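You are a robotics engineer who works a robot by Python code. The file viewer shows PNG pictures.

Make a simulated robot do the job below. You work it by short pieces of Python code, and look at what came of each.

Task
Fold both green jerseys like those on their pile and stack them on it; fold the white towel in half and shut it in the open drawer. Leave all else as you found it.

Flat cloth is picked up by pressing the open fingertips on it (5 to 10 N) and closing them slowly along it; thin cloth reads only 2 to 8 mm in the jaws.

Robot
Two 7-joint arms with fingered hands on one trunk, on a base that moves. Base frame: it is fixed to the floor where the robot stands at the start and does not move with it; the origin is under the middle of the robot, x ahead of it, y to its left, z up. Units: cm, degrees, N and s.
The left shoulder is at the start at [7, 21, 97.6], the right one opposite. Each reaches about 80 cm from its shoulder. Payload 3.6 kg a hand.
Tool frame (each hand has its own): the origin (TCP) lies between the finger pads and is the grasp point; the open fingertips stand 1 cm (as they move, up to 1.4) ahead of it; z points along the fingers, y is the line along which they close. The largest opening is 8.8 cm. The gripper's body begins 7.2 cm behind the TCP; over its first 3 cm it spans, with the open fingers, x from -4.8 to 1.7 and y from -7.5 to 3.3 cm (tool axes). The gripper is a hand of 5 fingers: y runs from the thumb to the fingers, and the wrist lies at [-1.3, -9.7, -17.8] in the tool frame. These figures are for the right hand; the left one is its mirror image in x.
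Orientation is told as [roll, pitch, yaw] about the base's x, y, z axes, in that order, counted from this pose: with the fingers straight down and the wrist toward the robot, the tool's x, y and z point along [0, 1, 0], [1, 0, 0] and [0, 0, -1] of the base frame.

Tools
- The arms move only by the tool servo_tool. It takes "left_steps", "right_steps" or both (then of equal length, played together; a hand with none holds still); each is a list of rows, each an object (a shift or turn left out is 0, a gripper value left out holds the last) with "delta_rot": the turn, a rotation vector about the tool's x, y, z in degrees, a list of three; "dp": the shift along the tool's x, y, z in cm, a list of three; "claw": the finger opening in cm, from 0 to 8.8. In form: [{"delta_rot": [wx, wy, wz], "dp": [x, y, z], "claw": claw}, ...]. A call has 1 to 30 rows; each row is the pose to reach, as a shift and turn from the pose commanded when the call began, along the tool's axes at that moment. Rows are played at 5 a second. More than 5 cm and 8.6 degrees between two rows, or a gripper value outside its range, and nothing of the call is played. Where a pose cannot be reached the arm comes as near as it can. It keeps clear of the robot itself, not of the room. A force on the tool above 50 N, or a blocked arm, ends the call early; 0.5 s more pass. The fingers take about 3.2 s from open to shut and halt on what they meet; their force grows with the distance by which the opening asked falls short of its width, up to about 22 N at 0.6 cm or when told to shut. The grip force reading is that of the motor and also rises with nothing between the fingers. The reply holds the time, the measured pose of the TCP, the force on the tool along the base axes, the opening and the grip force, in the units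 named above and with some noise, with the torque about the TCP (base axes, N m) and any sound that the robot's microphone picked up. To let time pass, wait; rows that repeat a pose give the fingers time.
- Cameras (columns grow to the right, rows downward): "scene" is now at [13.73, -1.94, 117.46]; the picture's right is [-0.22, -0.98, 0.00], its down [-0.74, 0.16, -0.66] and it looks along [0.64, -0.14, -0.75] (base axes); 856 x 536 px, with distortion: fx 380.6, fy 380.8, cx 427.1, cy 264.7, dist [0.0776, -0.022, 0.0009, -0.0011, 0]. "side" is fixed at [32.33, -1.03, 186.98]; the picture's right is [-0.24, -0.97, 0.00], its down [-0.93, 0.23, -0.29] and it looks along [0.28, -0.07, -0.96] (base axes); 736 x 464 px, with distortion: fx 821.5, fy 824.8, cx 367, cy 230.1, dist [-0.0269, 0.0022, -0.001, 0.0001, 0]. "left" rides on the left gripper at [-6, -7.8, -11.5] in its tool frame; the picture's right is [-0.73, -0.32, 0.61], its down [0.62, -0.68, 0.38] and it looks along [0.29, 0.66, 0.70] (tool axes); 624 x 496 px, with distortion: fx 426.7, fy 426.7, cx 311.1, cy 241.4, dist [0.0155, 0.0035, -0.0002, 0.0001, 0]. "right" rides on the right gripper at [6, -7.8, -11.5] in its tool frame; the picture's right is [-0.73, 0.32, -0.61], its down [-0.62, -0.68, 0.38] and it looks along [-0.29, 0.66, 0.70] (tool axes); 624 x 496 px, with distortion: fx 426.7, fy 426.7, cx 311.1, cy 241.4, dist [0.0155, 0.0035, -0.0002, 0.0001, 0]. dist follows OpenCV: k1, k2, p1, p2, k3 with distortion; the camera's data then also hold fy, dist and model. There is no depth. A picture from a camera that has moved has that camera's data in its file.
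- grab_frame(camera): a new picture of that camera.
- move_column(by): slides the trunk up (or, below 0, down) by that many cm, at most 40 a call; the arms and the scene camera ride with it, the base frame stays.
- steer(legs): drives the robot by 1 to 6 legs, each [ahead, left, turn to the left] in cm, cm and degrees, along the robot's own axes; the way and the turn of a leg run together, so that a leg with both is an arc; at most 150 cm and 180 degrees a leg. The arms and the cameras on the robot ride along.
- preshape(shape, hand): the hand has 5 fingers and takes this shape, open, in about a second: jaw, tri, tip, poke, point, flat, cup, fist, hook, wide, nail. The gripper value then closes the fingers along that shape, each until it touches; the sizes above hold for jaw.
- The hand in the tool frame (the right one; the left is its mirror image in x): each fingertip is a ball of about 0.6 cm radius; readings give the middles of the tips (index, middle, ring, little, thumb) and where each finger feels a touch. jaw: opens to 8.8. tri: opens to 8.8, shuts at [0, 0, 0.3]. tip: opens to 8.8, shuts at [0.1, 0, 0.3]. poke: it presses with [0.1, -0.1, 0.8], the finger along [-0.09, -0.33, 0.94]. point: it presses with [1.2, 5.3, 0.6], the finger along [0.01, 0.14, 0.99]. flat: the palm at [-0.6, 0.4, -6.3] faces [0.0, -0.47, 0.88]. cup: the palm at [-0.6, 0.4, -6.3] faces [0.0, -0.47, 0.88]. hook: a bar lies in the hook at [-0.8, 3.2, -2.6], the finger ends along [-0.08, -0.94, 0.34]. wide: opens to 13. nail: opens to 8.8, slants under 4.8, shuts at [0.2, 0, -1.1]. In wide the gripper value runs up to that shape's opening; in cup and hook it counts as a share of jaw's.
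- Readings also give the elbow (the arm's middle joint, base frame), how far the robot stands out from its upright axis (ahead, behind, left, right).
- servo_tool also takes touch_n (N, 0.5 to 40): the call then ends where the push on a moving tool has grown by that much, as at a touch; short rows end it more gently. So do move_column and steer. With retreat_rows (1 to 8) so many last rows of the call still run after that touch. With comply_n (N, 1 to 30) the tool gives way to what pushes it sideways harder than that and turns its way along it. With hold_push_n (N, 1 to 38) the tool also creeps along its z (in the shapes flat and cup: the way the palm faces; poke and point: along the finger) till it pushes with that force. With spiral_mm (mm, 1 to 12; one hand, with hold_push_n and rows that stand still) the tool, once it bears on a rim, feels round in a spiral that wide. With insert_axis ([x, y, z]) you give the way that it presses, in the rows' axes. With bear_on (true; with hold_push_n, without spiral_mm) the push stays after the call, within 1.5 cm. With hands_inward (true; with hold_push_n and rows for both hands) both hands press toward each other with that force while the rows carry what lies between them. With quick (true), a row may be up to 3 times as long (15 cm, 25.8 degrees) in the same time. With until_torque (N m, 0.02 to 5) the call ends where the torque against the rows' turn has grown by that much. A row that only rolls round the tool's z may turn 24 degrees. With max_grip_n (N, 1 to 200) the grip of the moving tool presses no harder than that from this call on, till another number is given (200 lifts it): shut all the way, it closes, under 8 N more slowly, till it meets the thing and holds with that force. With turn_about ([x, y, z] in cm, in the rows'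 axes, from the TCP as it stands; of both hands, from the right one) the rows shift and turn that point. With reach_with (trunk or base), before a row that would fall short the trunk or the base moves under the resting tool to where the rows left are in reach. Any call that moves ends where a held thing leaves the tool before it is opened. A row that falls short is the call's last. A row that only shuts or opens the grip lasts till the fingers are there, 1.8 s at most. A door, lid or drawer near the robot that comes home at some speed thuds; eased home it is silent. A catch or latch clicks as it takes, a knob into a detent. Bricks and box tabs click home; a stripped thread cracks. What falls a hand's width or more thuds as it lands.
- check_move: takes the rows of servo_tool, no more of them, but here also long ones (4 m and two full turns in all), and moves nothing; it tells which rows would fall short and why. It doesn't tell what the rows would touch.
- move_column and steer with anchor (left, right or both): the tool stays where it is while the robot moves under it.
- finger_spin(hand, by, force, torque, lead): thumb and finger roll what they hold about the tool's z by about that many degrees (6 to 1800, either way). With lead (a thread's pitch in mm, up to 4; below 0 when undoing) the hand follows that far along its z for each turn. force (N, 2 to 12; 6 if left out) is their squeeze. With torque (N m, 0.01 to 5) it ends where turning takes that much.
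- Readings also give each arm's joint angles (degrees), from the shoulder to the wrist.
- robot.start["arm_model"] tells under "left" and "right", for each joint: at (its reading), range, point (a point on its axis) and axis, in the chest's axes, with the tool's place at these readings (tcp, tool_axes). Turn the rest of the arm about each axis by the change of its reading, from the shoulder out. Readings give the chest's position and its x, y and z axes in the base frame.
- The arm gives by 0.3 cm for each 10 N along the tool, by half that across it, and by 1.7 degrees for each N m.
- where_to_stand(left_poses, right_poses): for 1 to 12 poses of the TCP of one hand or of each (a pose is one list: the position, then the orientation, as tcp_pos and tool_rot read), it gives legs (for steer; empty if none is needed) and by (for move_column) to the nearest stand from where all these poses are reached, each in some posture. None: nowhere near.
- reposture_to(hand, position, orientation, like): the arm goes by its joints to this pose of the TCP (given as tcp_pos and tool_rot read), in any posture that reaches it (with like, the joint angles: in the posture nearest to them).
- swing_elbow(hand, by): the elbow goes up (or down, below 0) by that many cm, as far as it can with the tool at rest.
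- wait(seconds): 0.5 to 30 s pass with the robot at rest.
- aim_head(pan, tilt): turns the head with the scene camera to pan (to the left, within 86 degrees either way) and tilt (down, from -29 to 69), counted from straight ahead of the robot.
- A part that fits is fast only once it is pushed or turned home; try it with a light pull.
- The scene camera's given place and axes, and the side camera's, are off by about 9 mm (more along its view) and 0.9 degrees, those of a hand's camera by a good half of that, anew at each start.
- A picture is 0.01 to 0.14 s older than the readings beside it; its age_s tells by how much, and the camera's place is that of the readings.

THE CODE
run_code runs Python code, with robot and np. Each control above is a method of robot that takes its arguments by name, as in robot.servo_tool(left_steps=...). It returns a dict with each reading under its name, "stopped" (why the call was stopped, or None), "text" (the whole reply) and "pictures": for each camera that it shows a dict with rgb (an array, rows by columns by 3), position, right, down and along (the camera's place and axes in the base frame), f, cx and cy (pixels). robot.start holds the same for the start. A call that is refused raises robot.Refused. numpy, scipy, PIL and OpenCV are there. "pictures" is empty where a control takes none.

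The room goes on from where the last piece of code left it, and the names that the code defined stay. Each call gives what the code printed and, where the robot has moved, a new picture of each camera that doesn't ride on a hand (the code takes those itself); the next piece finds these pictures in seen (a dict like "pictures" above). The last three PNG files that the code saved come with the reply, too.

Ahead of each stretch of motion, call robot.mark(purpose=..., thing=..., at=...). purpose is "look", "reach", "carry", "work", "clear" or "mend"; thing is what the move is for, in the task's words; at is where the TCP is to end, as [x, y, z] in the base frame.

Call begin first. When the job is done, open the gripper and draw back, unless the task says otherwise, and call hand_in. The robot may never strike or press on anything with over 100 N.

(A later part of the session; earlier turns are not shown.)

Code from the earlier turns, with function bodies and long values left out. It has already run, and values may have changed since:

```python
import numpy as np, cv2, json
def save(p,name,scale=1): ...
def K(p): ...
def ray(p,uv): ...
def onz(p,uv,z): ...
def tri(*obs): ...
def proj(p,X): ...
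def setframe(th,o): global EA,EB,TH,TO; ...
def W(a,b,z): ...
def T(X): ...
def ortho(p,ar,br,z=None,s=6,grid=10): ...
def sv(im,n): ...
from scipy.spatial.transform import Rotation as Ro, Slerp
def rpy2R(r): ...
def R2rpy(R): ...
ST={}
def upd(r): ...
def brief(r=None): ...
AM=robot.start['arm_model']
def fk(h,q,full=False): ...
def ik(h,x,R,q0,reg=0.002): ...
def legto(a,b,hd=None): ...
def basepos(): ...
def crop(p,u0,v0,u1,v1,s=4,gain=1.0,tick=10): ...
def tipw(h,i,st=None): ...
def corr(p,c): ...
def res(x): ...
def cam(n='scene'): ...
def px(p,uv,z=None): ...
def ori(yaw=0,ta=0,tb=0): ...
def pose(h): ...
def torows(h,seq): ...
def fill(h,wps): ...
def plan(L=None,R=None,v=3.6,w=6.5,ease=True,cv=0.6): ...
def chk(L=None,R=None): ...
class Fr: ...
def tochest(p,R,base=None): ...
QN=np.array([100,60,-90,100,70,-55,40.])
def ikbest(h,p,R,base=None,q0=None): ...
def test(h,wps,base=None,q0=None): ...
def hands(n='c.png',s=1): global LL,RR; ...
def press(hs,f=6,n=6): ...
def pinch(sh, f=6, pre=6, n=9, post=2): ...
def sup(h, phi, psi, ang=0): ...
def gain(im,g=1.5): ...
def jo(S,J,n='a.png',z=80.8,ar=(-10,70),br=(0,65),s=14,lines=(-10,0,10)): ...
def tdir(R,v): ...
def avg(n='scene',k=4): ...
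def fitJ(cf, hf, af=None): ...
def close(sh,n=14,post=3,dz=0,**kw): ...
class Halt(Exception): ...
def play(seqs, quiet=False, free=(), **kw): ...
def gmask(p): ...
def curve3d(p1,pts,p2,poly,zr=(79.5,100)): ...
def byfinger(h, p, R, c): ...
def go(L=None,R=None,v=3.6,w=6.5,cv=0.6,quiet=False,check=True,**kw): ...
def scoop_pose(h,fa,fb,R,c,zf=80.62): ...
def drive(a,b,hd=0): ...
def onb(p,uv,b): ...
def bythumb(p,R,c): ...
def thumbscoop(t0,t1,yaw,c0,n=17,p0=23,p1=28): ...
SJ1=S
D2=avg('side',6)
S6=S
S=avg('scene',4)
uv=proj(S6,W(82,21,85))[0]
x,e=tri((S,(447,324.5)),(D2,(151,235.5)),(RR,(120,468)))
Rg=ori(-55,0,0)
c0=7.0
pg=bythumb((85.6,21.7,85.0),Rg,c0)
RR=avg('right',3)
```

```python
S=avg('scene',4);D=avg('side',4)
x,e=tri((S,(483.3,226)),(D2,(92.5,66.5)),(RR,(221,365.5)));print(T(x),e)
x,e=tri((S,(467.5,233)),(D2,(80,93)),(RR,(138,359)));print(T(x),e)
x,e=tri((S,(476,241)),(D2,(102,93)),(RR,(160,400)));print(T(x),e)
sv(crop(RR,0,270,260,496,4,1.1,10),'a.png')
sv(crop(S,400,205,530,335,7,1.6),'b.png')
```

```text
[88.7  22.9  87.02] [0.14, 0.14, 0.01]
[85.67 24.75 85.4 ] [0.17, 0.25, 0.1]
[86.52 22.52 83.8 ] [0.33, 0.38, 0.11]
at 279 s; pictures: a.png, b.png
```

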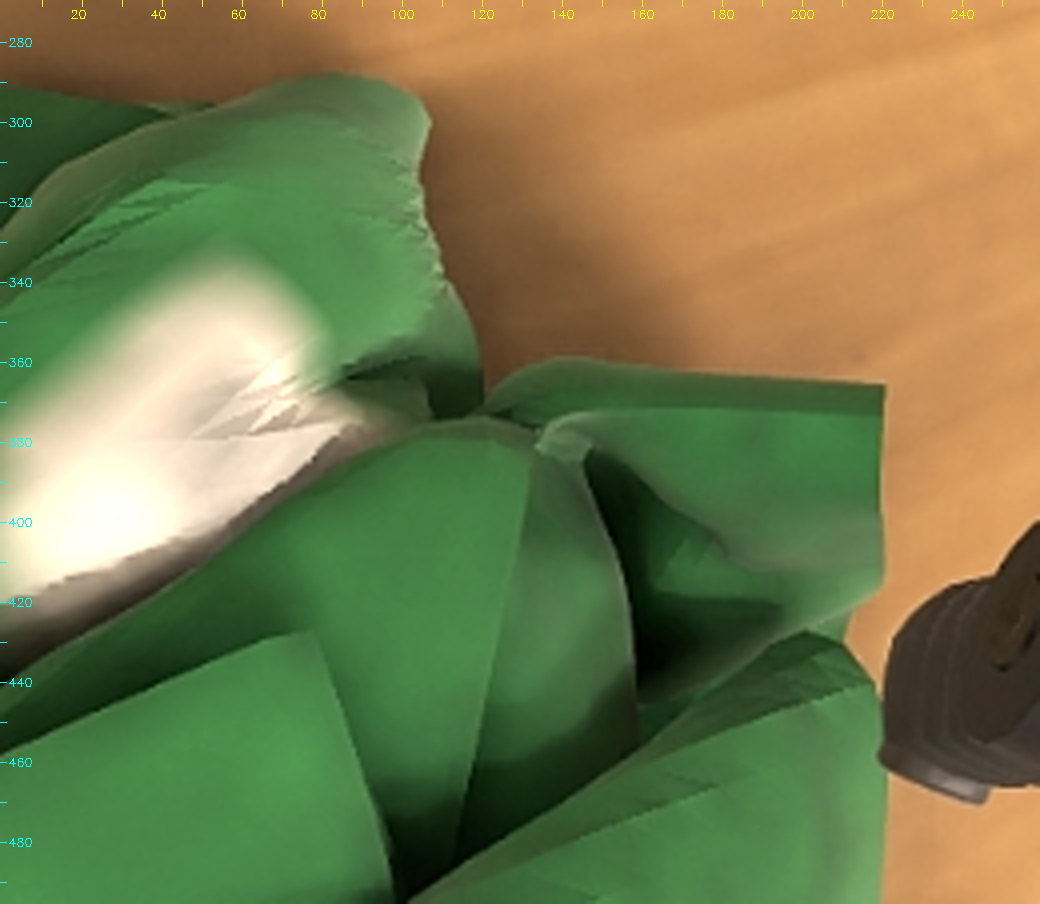

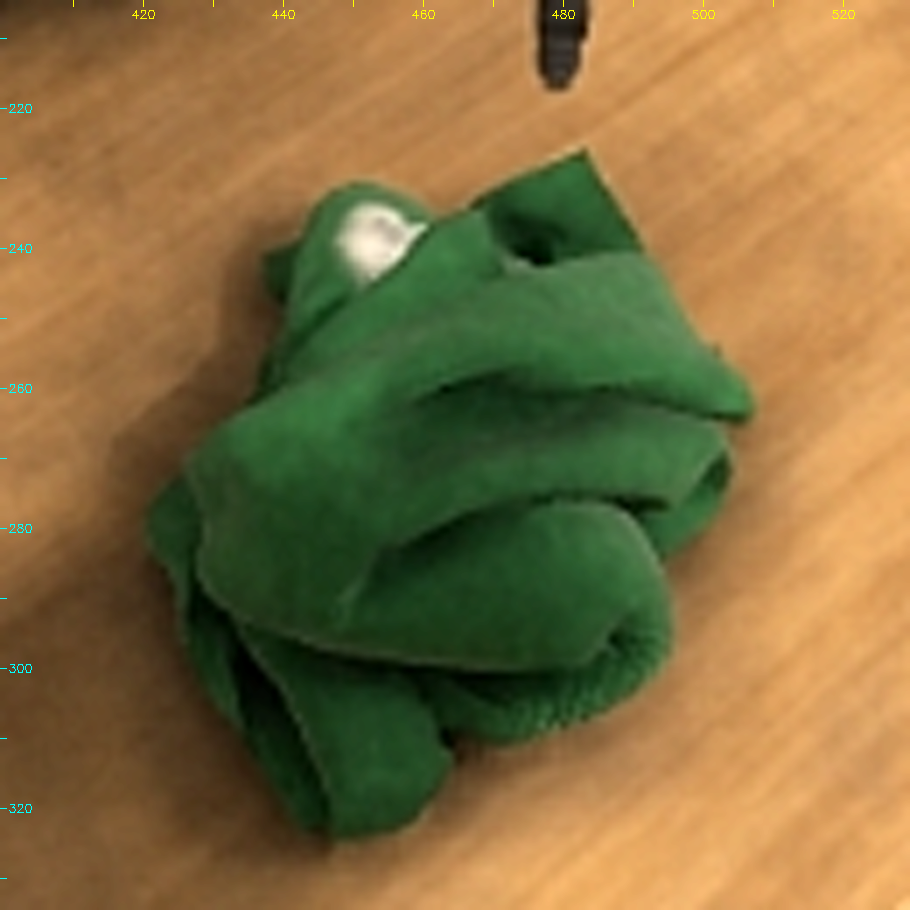

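```python
pg=bythumb((86.2,21.9,84.9),Rg,c0)
robot.mark(purpose="reach",thing="second green jersey",at=W(*bythumb((86.2,21.9,84.9),Rg,0)).tolist())
go(R=[(pg+[0,0,3],Rg,6.6),(bythumb((86.2,21.9,84.9),Rg,6.2),Rg,6.2)],v=2.5)
close({'right':-1},n=13,post=3)
print(ST['text'])
RR=avg('right',2);sv(crop(RR,0,0,624,496,2,1.2,20),'a.png')
```

```text
t 281.0 stop None base [22.3, -8.24, 60.6] chest z 127.48
  left T [ 20.76  25.49 101.99] rot [0.1, 0.3, 35.6] F [-0.5, -0.2, 0.0] gap 4.9 gf 0.0 q [54.2, 65.9, -63.1, 121.1, 56.4, -59.3, 31.5]
  right T [89.29 24.05 85.16] rot [0.1, 0.0, 17.6] F [-0.3, 0.1, 0.5] gap 6.24 gf 0.1 q [51.0, 45.2, -66.3, 55.5, 34.1, -51.3, 69.3]
  rows 6 err {'right': 0.08}
t 284.8 stop None base [22.3, -8.24, 60.6] chest z 127.52
  left T [ 20.76  25.49 101.99] rot [0.1, 0.3, 35.6] F [-0.3, 0.1, -0.1] gap 4.9 gf 0.0 q [54.1, 65.9, -63.1, 121.0, 56.4, -59.3, 31.5]
  right T [86.76 22.28 85.17] rot [0.1, 0.0, 17.6] F [0.5, 0.5, 0.0] gap 0.0 gf 22.0 q [49.1, 49.6, -68.7, 67.0, 31.6, -55.5, 77.3]
t: 284.8
left_tcp_pos: [27.47, 45.07, 101.99]
left_tool_rot: [0.1, 0.3, 35.6]
left_wrist_force: [-0.3, 0.1, -0.1]
left_mean force: [-0.33, -0.17, -0.03]
left_torque: [0.0, -0.04, -0.01]
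left_finger_gap: 4.9
left_gripper_force: 0.0
left_shape: jaw
left_fingertips: [[-0.51, 3.03, 0.28], [0.89, 3.02, 0.29], [2.27, 3.07, 0.0], [3.62, 3.25, -1.05], [0.06, -3.03, 0.34]]
left_joint angles: [54.1, 65.9, -63.1, 121.0, 56.4, -59.3, 31.5]
left_elbow: [-9.6, 32.9, 119.9]
right_tcp_pos: [89.44, 22.16, 85.17]
right_tool_rot: [0.1, 0.0, 17.6]
right_wrist_force: [0.5, 0.5, 0.0]
right_mean force: [0.27, 0.49, 0.11]
right_torque: [-0.07, 0.07, -0.02]
right_finger_gap: 0.0
right_gripper_force: 22.0
right_shape: jaw
right_fingertips: [[0.64, 0.48, 0.38], [-0.98, 0.03, 0.36], [-2.3, -0.19, -0.02], [-3.64, 0.07, -0.93], [-0.03, -0.44, 0.39]]
right_joint angles: [49.1, 49.6, -68.7, 67.0, 31.6, -55.5, 77.3]
right_elbow: [71.4, -7.9, 113.9]
right joints allow a turn about the tool's z of: [60.0, -40.0]
trunk travel left (down, up): [-81.0, 13.0]
robot x, y, heading: [22.3, -8.24, 60.6]
stands out: [63.0, 27.0, 55.0, 50.0]
chest position: [22.57, -7.72, 127.52]
chest axes: [[0.4928, 0.8701, -0.0026], [-0.8701, 0.4928, 0.0002], [0.0014, 0.0022, 1.0]]
head pan, tilt: [-29.9, 49.9]
at 285 s; pictures: scene, side, a.png
```

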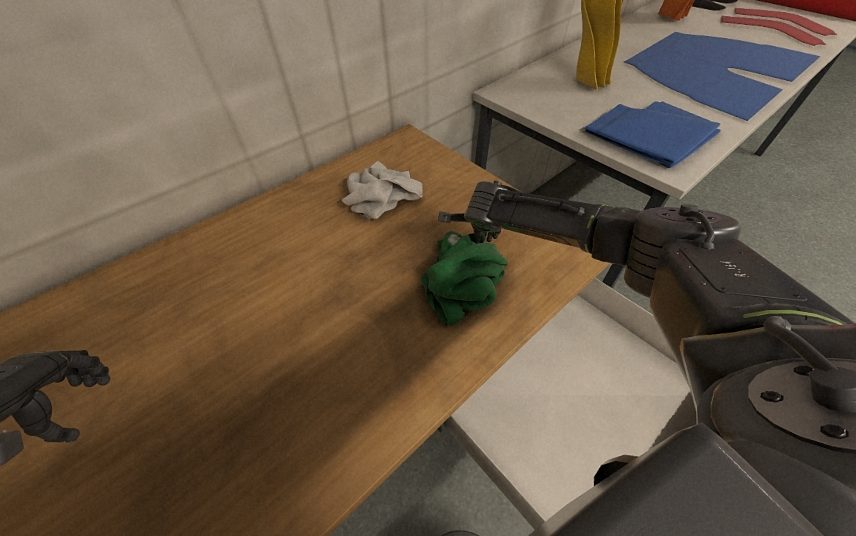

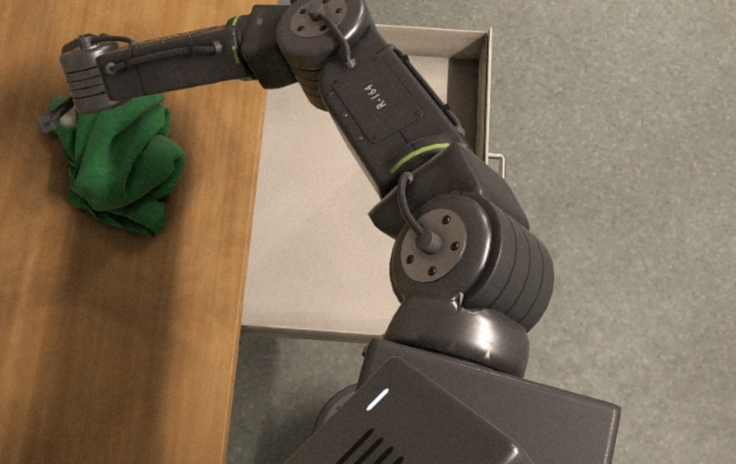

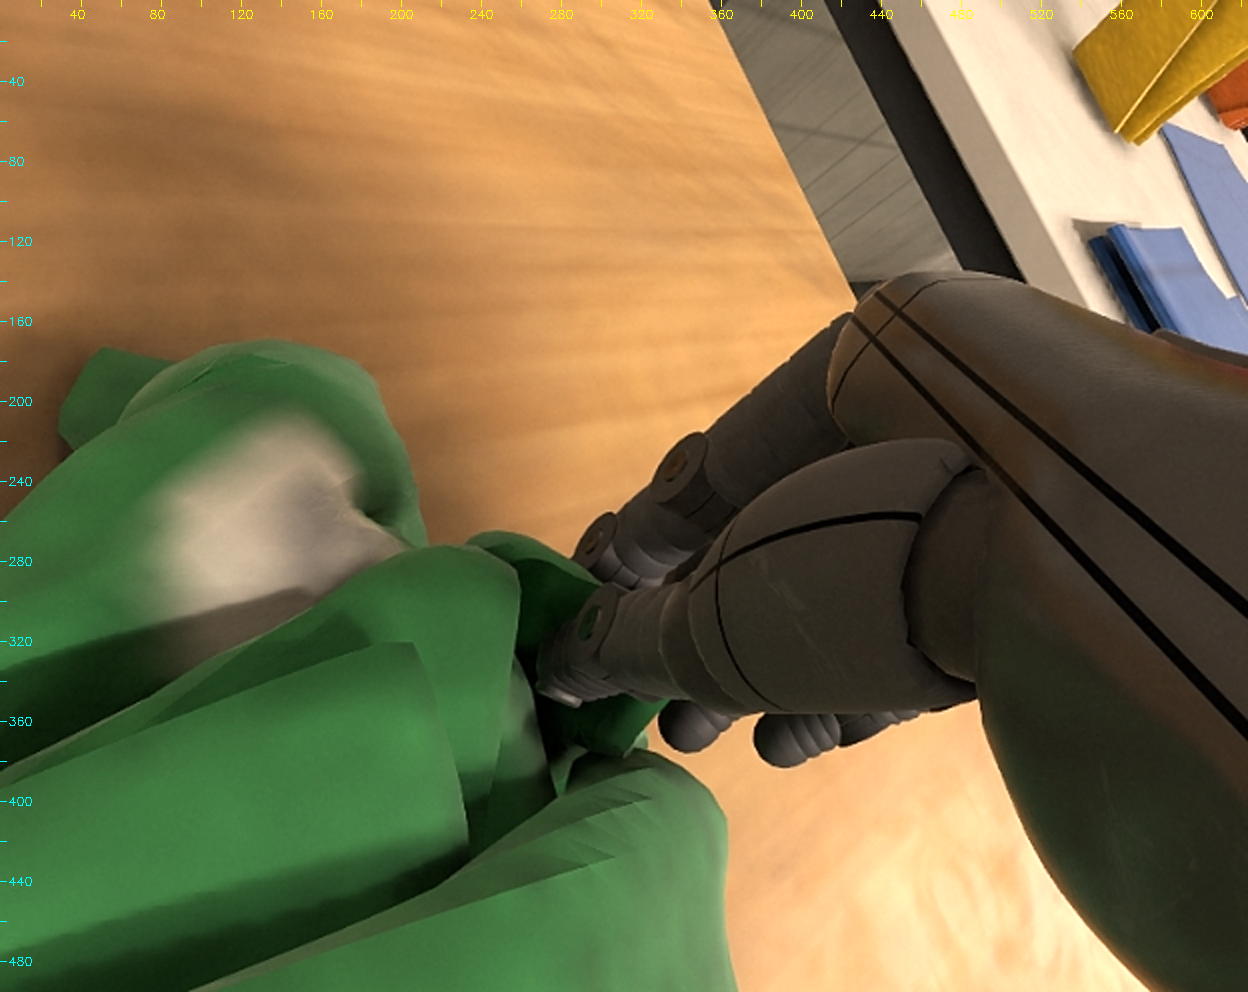

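```python
wp=[((84,22,97),ori(-45,5,0)),((76,23,116),ori(-20,25,0)),((62,26,135),ori(0,50,0)),((48,28,146),ori(10,62,0))]
test('right',wp,q0=ST['right_joint angles'])
robot.mark(purpose="work",thing="second green jersey",at=W(*wp[-1][0]).tolist())
go(R=[(p,R,0) for p,R in wp],v=3.6)
r=upd(robot.aim_head(pan=-3,tilt=30))
upd(robot.wait(seconds=1.0));brief()
```

```text
right [84 22 97] [ 68.  64. -85.  91.  40. -57.  79.] err 0.0 0.0 margin 24
right [ 76  23 116] [ 80.  76. -78. 116.  42. -51.  67.] err 0.0 0.0 margin 28
right [ 62  26 135] [ 99.  63. -77. 123.  31. -53.  68.] err 0.0 0.0 margin 21
right [ 48  28 146] [119.  40. -88. 115.  25. -58.  76.] err 0.0 0.0 margin 23
t 290.8 stop None base [22.3, -8.24, 60.6] chest z 127.34
  left T [ 20.7   25.5  101.98] rot [0.1, 0.3, 35.6] F [-0.5, -0.3, -0.1] gap 4.9 gf 0.0 q [54.3, 65.9, -63.0, 121.1, 56.6, -59.5, 31.4]
  right T [ 47.84  28.33 146.04] rot [-18.0, -60.3, 92.8] F [0.6, -0.3, -0.8] gap 0.0 gf 21.6 q [94.0, 33.1, -56.8, 114.3, 22.3, -68.2, 51.9]
  rows 23 err {'right': 0.37}
t 293.3 stop None base [22.3, -8.24, 60.6] chest z 127.34
  left T [ 20.69  25.51 101.97] rot [0.1, 0.3, 35.6] F [-0.3, 0.0, -0.1] gap 4.9 gf 0.1 q [54.3, 65.9, -63.0, 121.1, 56.6, -59.5, 31.4]
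  right T [ 47.83  28.34 145.97] rot [-18.0, -60.2, 92.8] F [0.3, -0.3, -0.7] gap 0.0 gf 22.1 q [93.9, 33.2, -56.8, 114.4, 22.3, -68.2, 51.9]
at 293 s; pictures: scene, side
```

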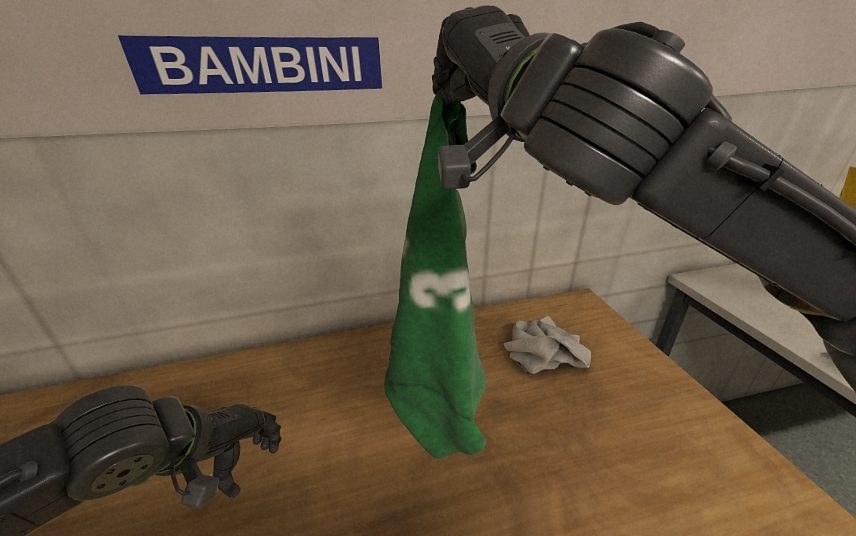

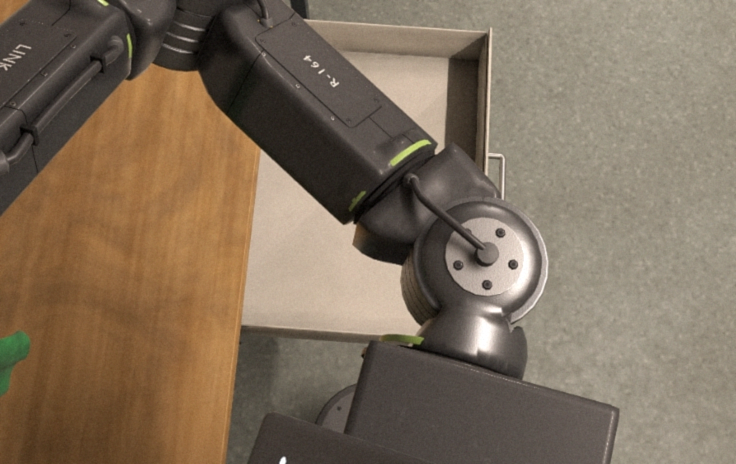

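```python
S=avg('scene',5);D=avg('side',4);hands('c.png',1.4)
sv(crop(S,350,70,530,480,3,1.7),'a.png')
sv(crop(SJ1,0,0,856,536,1,1.3,0),'b.png')
```

```text
at 294 s; pictures: c.png, a.png, b.png
```

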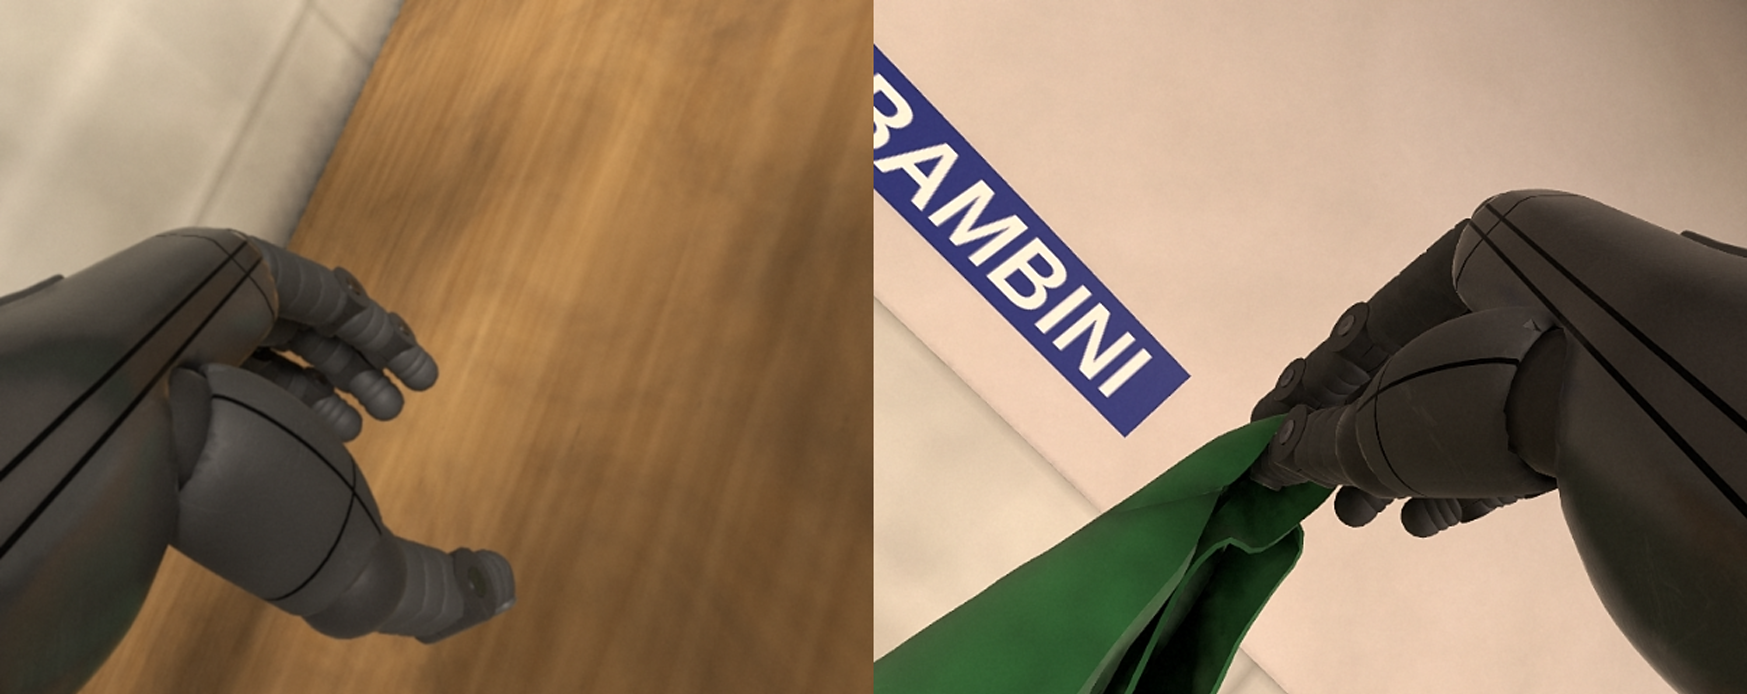

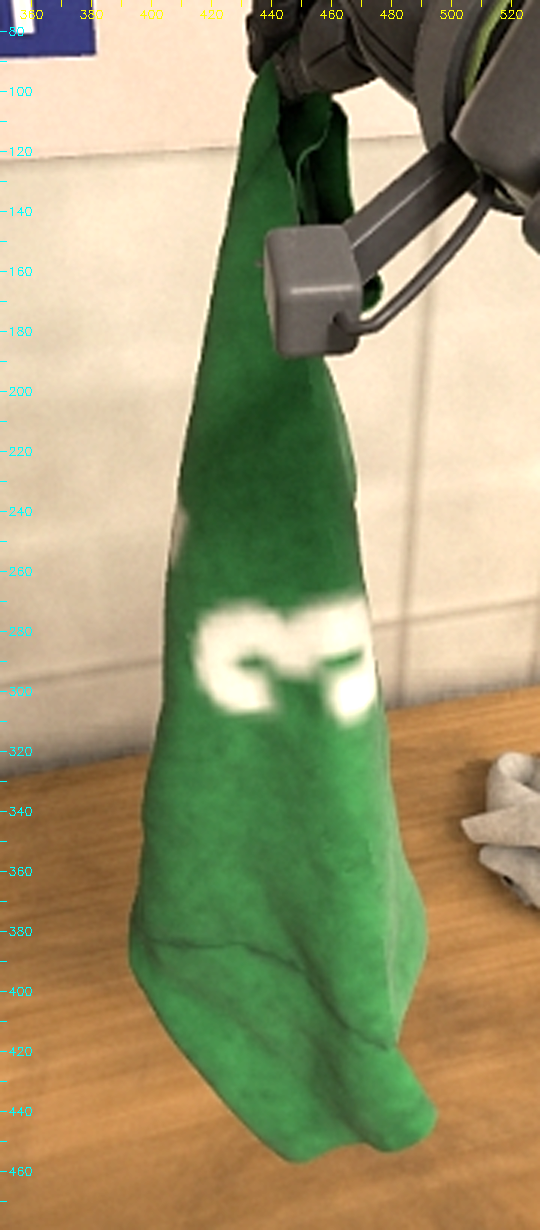

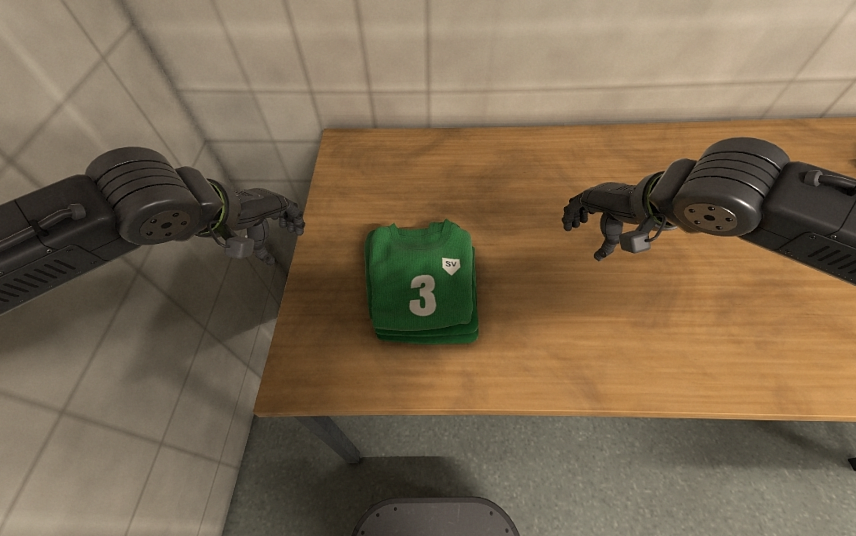

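```python
sv(crop(S,380,350,510,470,7,1.9),'a.png')
sv(crop(D,0,310,80,420,8,1.5),'b.png')
for b in (20,24,28,32):
    print(b,[np.round(T(onb(S,uv,b)),1) for uv in [(448,457),(493,440),(394,385),(481,419)]])
for uv in [(448,457),(493,440),(480,453)]:
    print(uv,[ (b,np.round(proj(D,onb(S,uv,b))[0])) for b in (18,21,24,27,30)])
```

```text
20 [array([ 45.7,   7.1, 100.8]), array([ 52. ,   9. , 101.9]), array([ 39.3,   5.1, 116.6]), array([ 50. ,   8.4, 106.9])]
24 [array([45.8, 11.3, 94.4]), array([52.9, 13.5, 95.6]), array([ 38.6,   9. , 112.2]), array([ 50.6,  12.8, 101.3])]
28 [array([45.8, 15.5, 88. ]), array([53.8, 18. , 89.4]), array([ 37.9,  13. , 107.9]), array([51.3, 17.2, 95.7])]
32 [array([45.9, 19.7, 81.6]), array([54.7, 22.5, 83.1]), array([ 37.2,  17. , 103.5]), array([51.9, 21.6, 90.1])]
(448, 457) [(18, array([148., 388.])), (21, array([130., 390.])), (24, array([114., 391.])), (27, array([ 99., 393.])), (30, array([ 86., 394.]))]
(493, 440) [(18, array([135., 326.])), (21, array([116., 326.])), (24, array([100., 325.])), (27, array([ 85., 324.])), (30, array([ 71., 323.]))]
(480, 453) [(18, array([143., 346.])), (21, array([125., 346.])), (24, array([109., 346.])), (27, array([ 95., 346.])), (30, array([ 82., 346.]))]
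at 294 s; pictures: a.png, b.png
```

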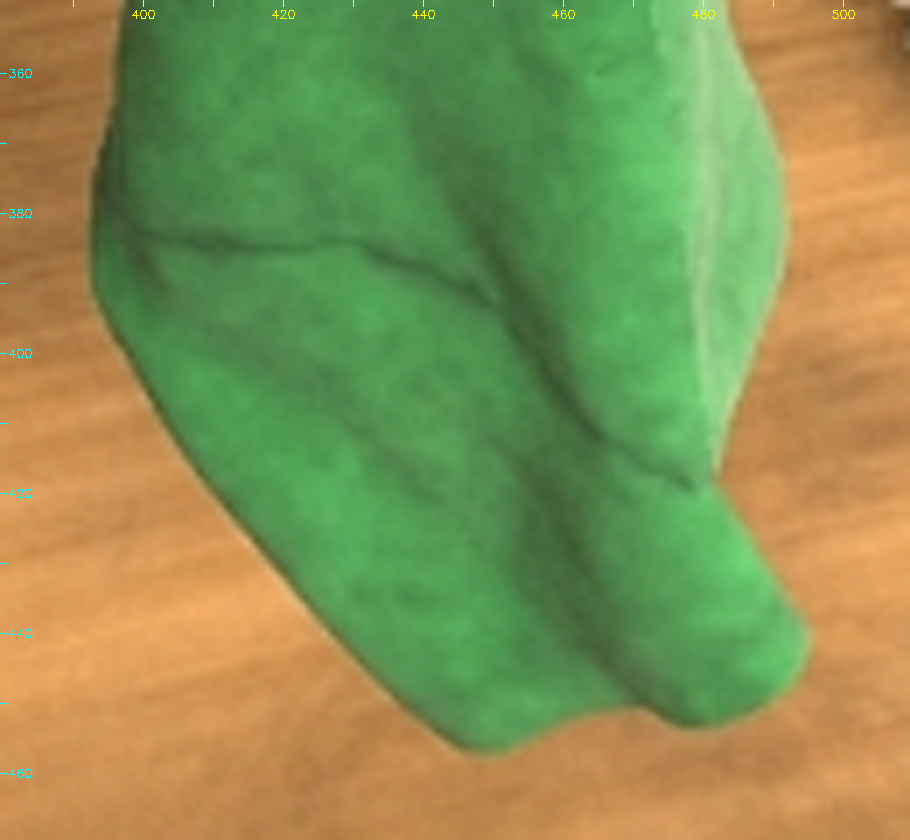

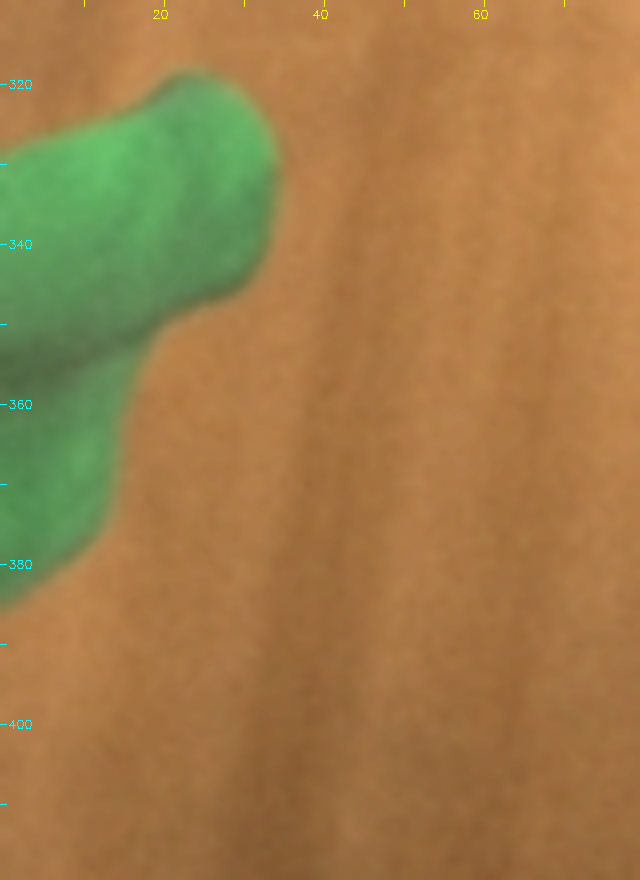

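```python
for n,a,b in [('tip',(448,456.5),(12,377)),('cuff mid',(480,453),(31,345)),('cuff end',(494,441),(31,323)),('notch',(468,450.5),(18,351))]:
    x,e=tri((S,a),(D,b));print(n,T(x),e)
for b in (24,27,30):
    print(b,[np.round(onb(S,uv,b),1) for uv in [(448,457),(420,428),(394,388),(481,419),(444,290)]])
for tb in (-90,-75,-60):
  for yaw in (0,20):
    R_=Ro.from_euler('z',yaw,degrees=True).as_matrix()@ori(0,0,tb)
    print(tb,yaw,np.round([T(TO+R_[:,i]) for i in range(3)],2).tolist(),end=' ');test('left',[((45,27,94),R_)],q0=ST['left_joint angles'])
```

```text
tip [46.05 20.76 99.56] [0.12, 0.12]
cuff mid [ 49.09  17.29 104.22] [0.02, 0.02]
cuff end [ 50.89  16.93 106.28] [0.14, 0.14]
notch [ 48.69  20.01 100.92] [0.09, 0.09]
24 [array([47. , 24. , 94.4]), array([ 42.8,  24. , 102.7]), array([ 39.5,  24. , 111.7]), array([ 52.2,  24. , 101.3]), array([ 46.2,  24. , 125.7])]
27 [array([48.1, 27. , 89.6]), array([43.4, 27. , 98.6]), array([ 39.9,  27. , 108.4]), array([53.6, 27. , 97.1]), array([ 47.2,  27. , 123.6])]
30 [array([49.1, 30. , 84.8]), array([44.1, 30. , 94.5]), array([ 40.2,  30. , 105.1]), array([55.1, 30. , 92.9]), array([ 48.1,  30. , 121.5])]
-90 0 [[-0.0, -0.0, -1.0], [0.0, 1.0, 0.0], [1.0, 0.0, -0.0]] left [45 27 94] [ 30.  27. -65.  80.  63.  18.  68.] err 0.0 0.0 margin 50
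-90 20 [[-0.0, -0.0, -1.0], [-0.34, 0.94, 0.0], [0.94, 0.34, -0.0]] left [45 27 94] [  6.   7. -33.  86.  84.  11.  15.] err 0.0 0.0 margin 30
-75 0 [[-0.26, 0.0, -0.97], [0.0, 1.0, 0.0], [0.97, -0.0, -0.26]] left [45 27 94] [ 15.  17. -35.  89.  48. -15.  55.] err 0.0 0.0 margin 40
-75 20 [[-0.24, -0.09, -0.97], [-0.34, 0.94, 0.0], [0.91, 0.33, -0.26]] left [45 27 94] [  3.   1. -25.  95. -13. -19.  96.] err 0.0 0.0 margin 24
-60 0 [[-0.5, -0.0, -0.87], [0.0, 1.0, 0.0], [0.87, -0.0, -0.5]] left [45 27 94] [ 18.  18. -37.  96.  24. -33.  72.] err 0.0 0.0 margin 41
-60 20 [[-0.47, -0.17, -0.87], [-0.34, 0.94, 0.0], [0.81, 0.3, -0.5]] left [45 27 94] [ 11.   9. -36. 100. -16. -42. 102.] err 0.0 0.0 margin 32
at 294 s; pictures: none, as the robot has not moved
```

```python
RL=ori(0,0,-88)
test('left',[((27,24,105),ori(-18,0,-45)),((32,23,107),RL),((44,23,107),RL)],q0=ST['left_joint angles'])
robot.mark(purpose="reach",thing="second green jersey",at=W(43.5,23,107).tolist())
go(L=[((26,24,105),ori(-18,0,-45),5.5),((32,23,107),RL,6.5)])
S=avg('scene',4);LL=avg('left',3);sv(crop(LL,0,0,624,496,2,1.3,20),'a.png')
```

```text
left [ 27  24 105] [ 26.  67. -42. 125.  46. -28.  69.] err 0.0 0.0 margin 19
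left [ 32  23 107] [  5.  47. -28. 119.  54.  -7.  79.] err 0.0 0.0 margin 25
left [ 44  23 107] [ 10.  20. -30. 113.  33. -22.  79.] err 0.0 0.0 margin 31
t 298.6 stop None base [22.3, -8.24, 60.6] chest z 127.34
  left T [ 32.04  22.9  106.97] rot [-88.1, 0.0, 72.4] F [-2.4, 1.2, 0.6] gap 6.55 gf 0.1 q [6.7, 49.7, -31.2, 119.2, 36.4, -4.7, 97.4]
  right T [ 47.86  28.32 145.97] rot [-18.0, -60.2, 92.8] F [0.4, -0.3, -0.9] gap 0.0 gf 22.2 q [93.9, 33.1, -56.8, 114.3, 22.3, -68.1, 51.9]
  rows 17 err {'left': 0.11}
at 299 s; pictures: scene, side, a.png
```

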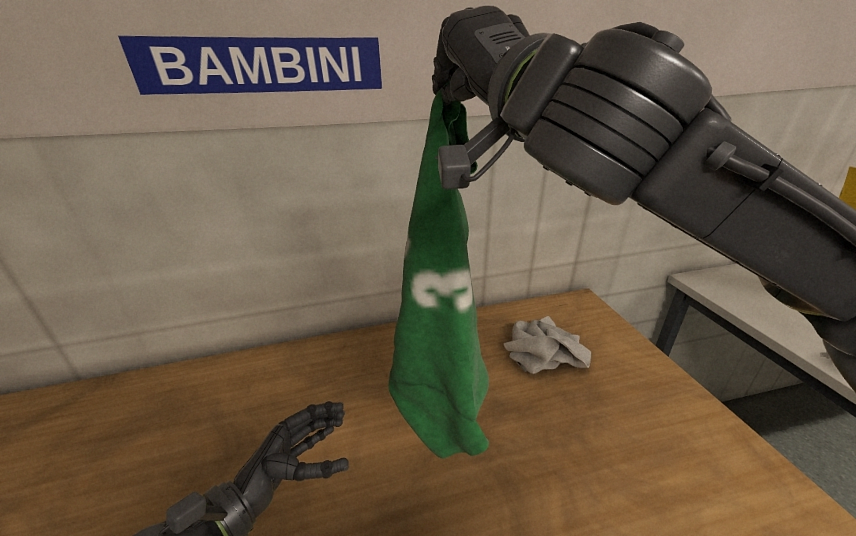

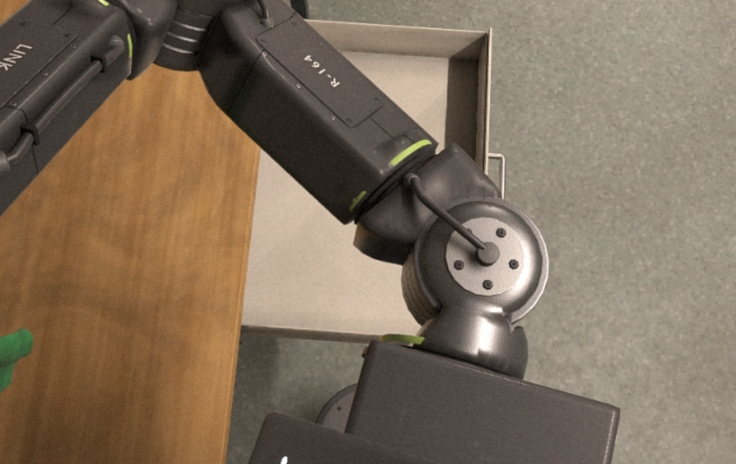

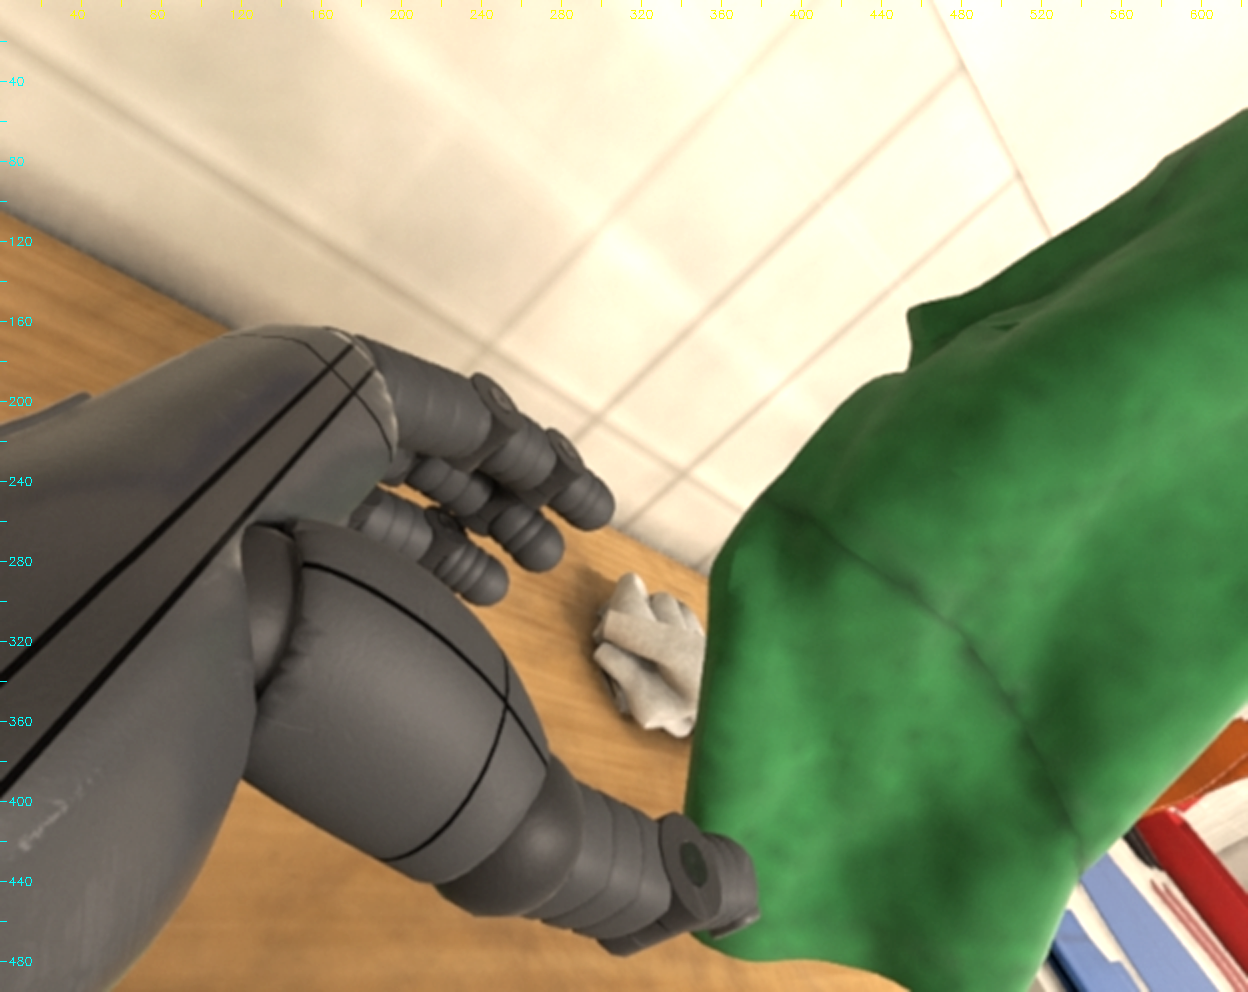

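```python
S=avg('scene',3);LL=avg('left',2);D=avg('side',2)
im=crop(S,380,350,510,470,7,1.9)
# epipolar curves of left-camera points in the scene picture
for uv,col in [((384,248),(255,0,0)),((539,428),(0,0,255)),((353,469),(255,255,0)),((354,285),(255,0,255)),((350,340),(0,255,255)),((342,405),(255,255,255)),((481,316),(0,0,0))]:
    o,v=ray(LL,uv)
    for d in range(16,44,2):
        X=o+v*d;q=proj(S,X)[0];c=(int((q[0]-380+.5)*7),int((q[1]-350+.5)*7));cv2.circle(im,c,3,col,-1)
        if d%4==0: cv2.putText(im,str(d),(c[0]+4,c[1]),0,.4,col,1)
    print(uv,[(d,np.round(T(o+v*d),1).tolist()) for d in (22,26,30,34)])
sv(im,'a.png');sv(crop(LL,300,100,624,496,2,1.3,20),'b.png')
```

```text
(384, 248) [(22, [37.7, 27.8, 109.4]), (26, [40.9, 30.1, 108.6]), (30, [44.1, 32.4, 107.8]), (34, [47.2, 34.7, 107.1])]
(539, 428) [(22, [41.7, 18.4, 109.8]), (26, [45.6, 19.0, 109.1]), (30, [49.5, 19.6, 108.4]), (34, [53.4, 20.2, 107.7])]
(353, 469) [(22, [38.5, 20.1, 102.5]), (26, [41.9, 21.1, 100.4]), (30, [45.2, 22.0, 98.4]), (34, [48.5, 22.9, 96.4])]
(354, 285) [(22, [37.5, 27.1, 107.1]), (26, [40.6, 29.3, 105.9]), (30, [43.8, 31.5, 104.7]), (34, [46.9, 33.6, 103.5])]
(350, 340) [(22, [38.0, 25.1, 105.3]), (26, [41.3, 26.9, 103.8]), (30, [44.5, 28.7, 102.3]), (34, [47.7, 30.5, 100.8])]
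(342, 405) [(22, [38.2, 22.7, 103.4]), (26, [41.5, 24.1, 101.5]), (30, [44.7, 25.4, 99.6]), (34, [48.0, 26.8, 97.8])]
(481, 316) [(22, [40.5, 23.2, 110.8]), (26, [44.2, 24.7, 110.3]), (30, [47.9, 26.2, 109.8]), (34, [51.6, 27.7, 109.3])]
at 299 s; pictures: a.png, b.png
```

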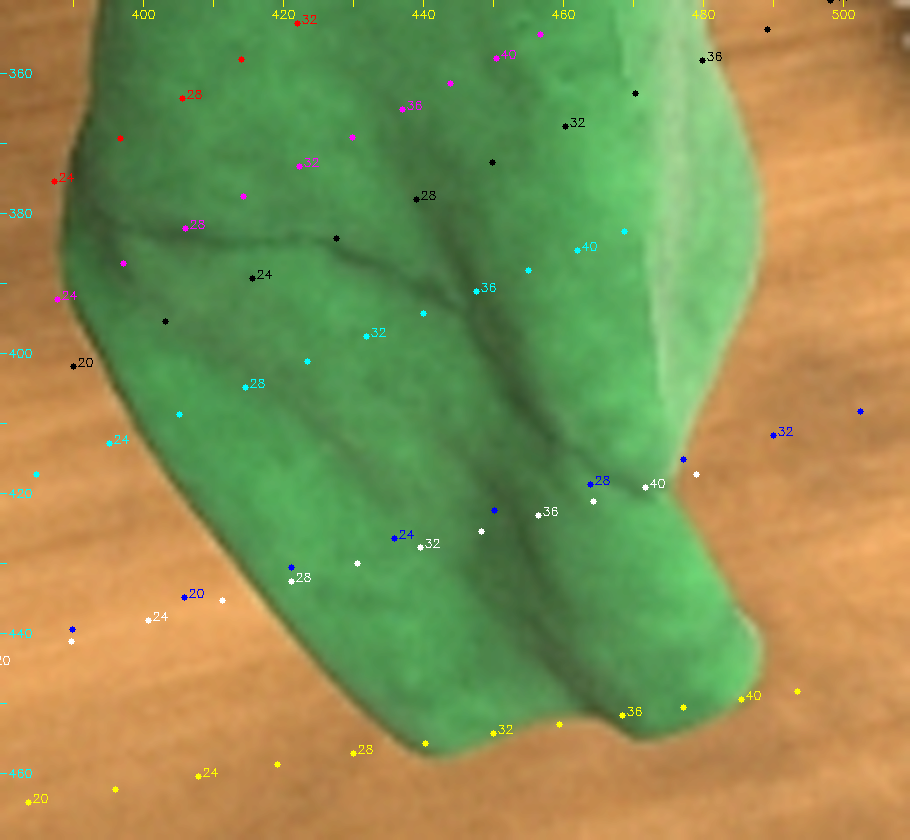

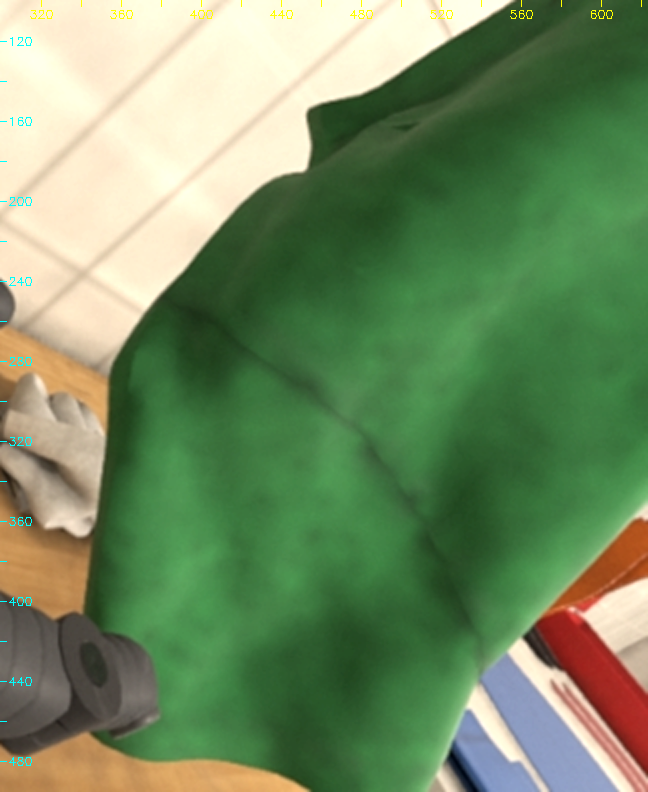

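```python
Rz=lambda a:Ro.from_euler('z',a,degrees=True).as_matrix()
RL=Rz(-25)@ori(0,0,-88)
test('left',[((36,29,106.6),RL),((42.2,26.4,106.6),RL)],q0=ST['left_joint angles'])
go(L=[((36,28.8,106.6),RL,8),((42.2,26.4,106.6),RL,7.2)],v=2.6)
LL=cam('left');sv(crop(LL,0,0,624,496,2,1.3,20),'a.png')
```

```text
left [ 36.   29.  106.6] [  70.   48. -100.   85.   28.   34.  132.] err 0.0 0.0 margin 40
left [ 42.2  26.4 106.6] [ 69.  42. -99.  89.  38.  25. 121.] err 0.0 0.0 margin 48
t 301.0 stop None base [22.3, -8.24, 60.6] chest z 127.34
  left T [ 42.22  26.41 106.61] rot [-87.8, 0.0, 47.5] F [-2.1, 1.4, 0.2] gap 7.1 gf 0.2 q [63.7, 43.0, -91.2, 90.1, 26.9, 22.6, 128.8]
  right T [ 47.89  28.32 145.97] rot [-18.0, -60.3, 92.8] F [0.3, -0.2, -0.5] gap 0.0 gf 22.5 q [93.9, 33.2, -56.8, 114.5, 22.4, -68.3, 51.9]
  rows 9 err {'left': 0.03}
at 301 s; pictures: scene, side, a.png
```

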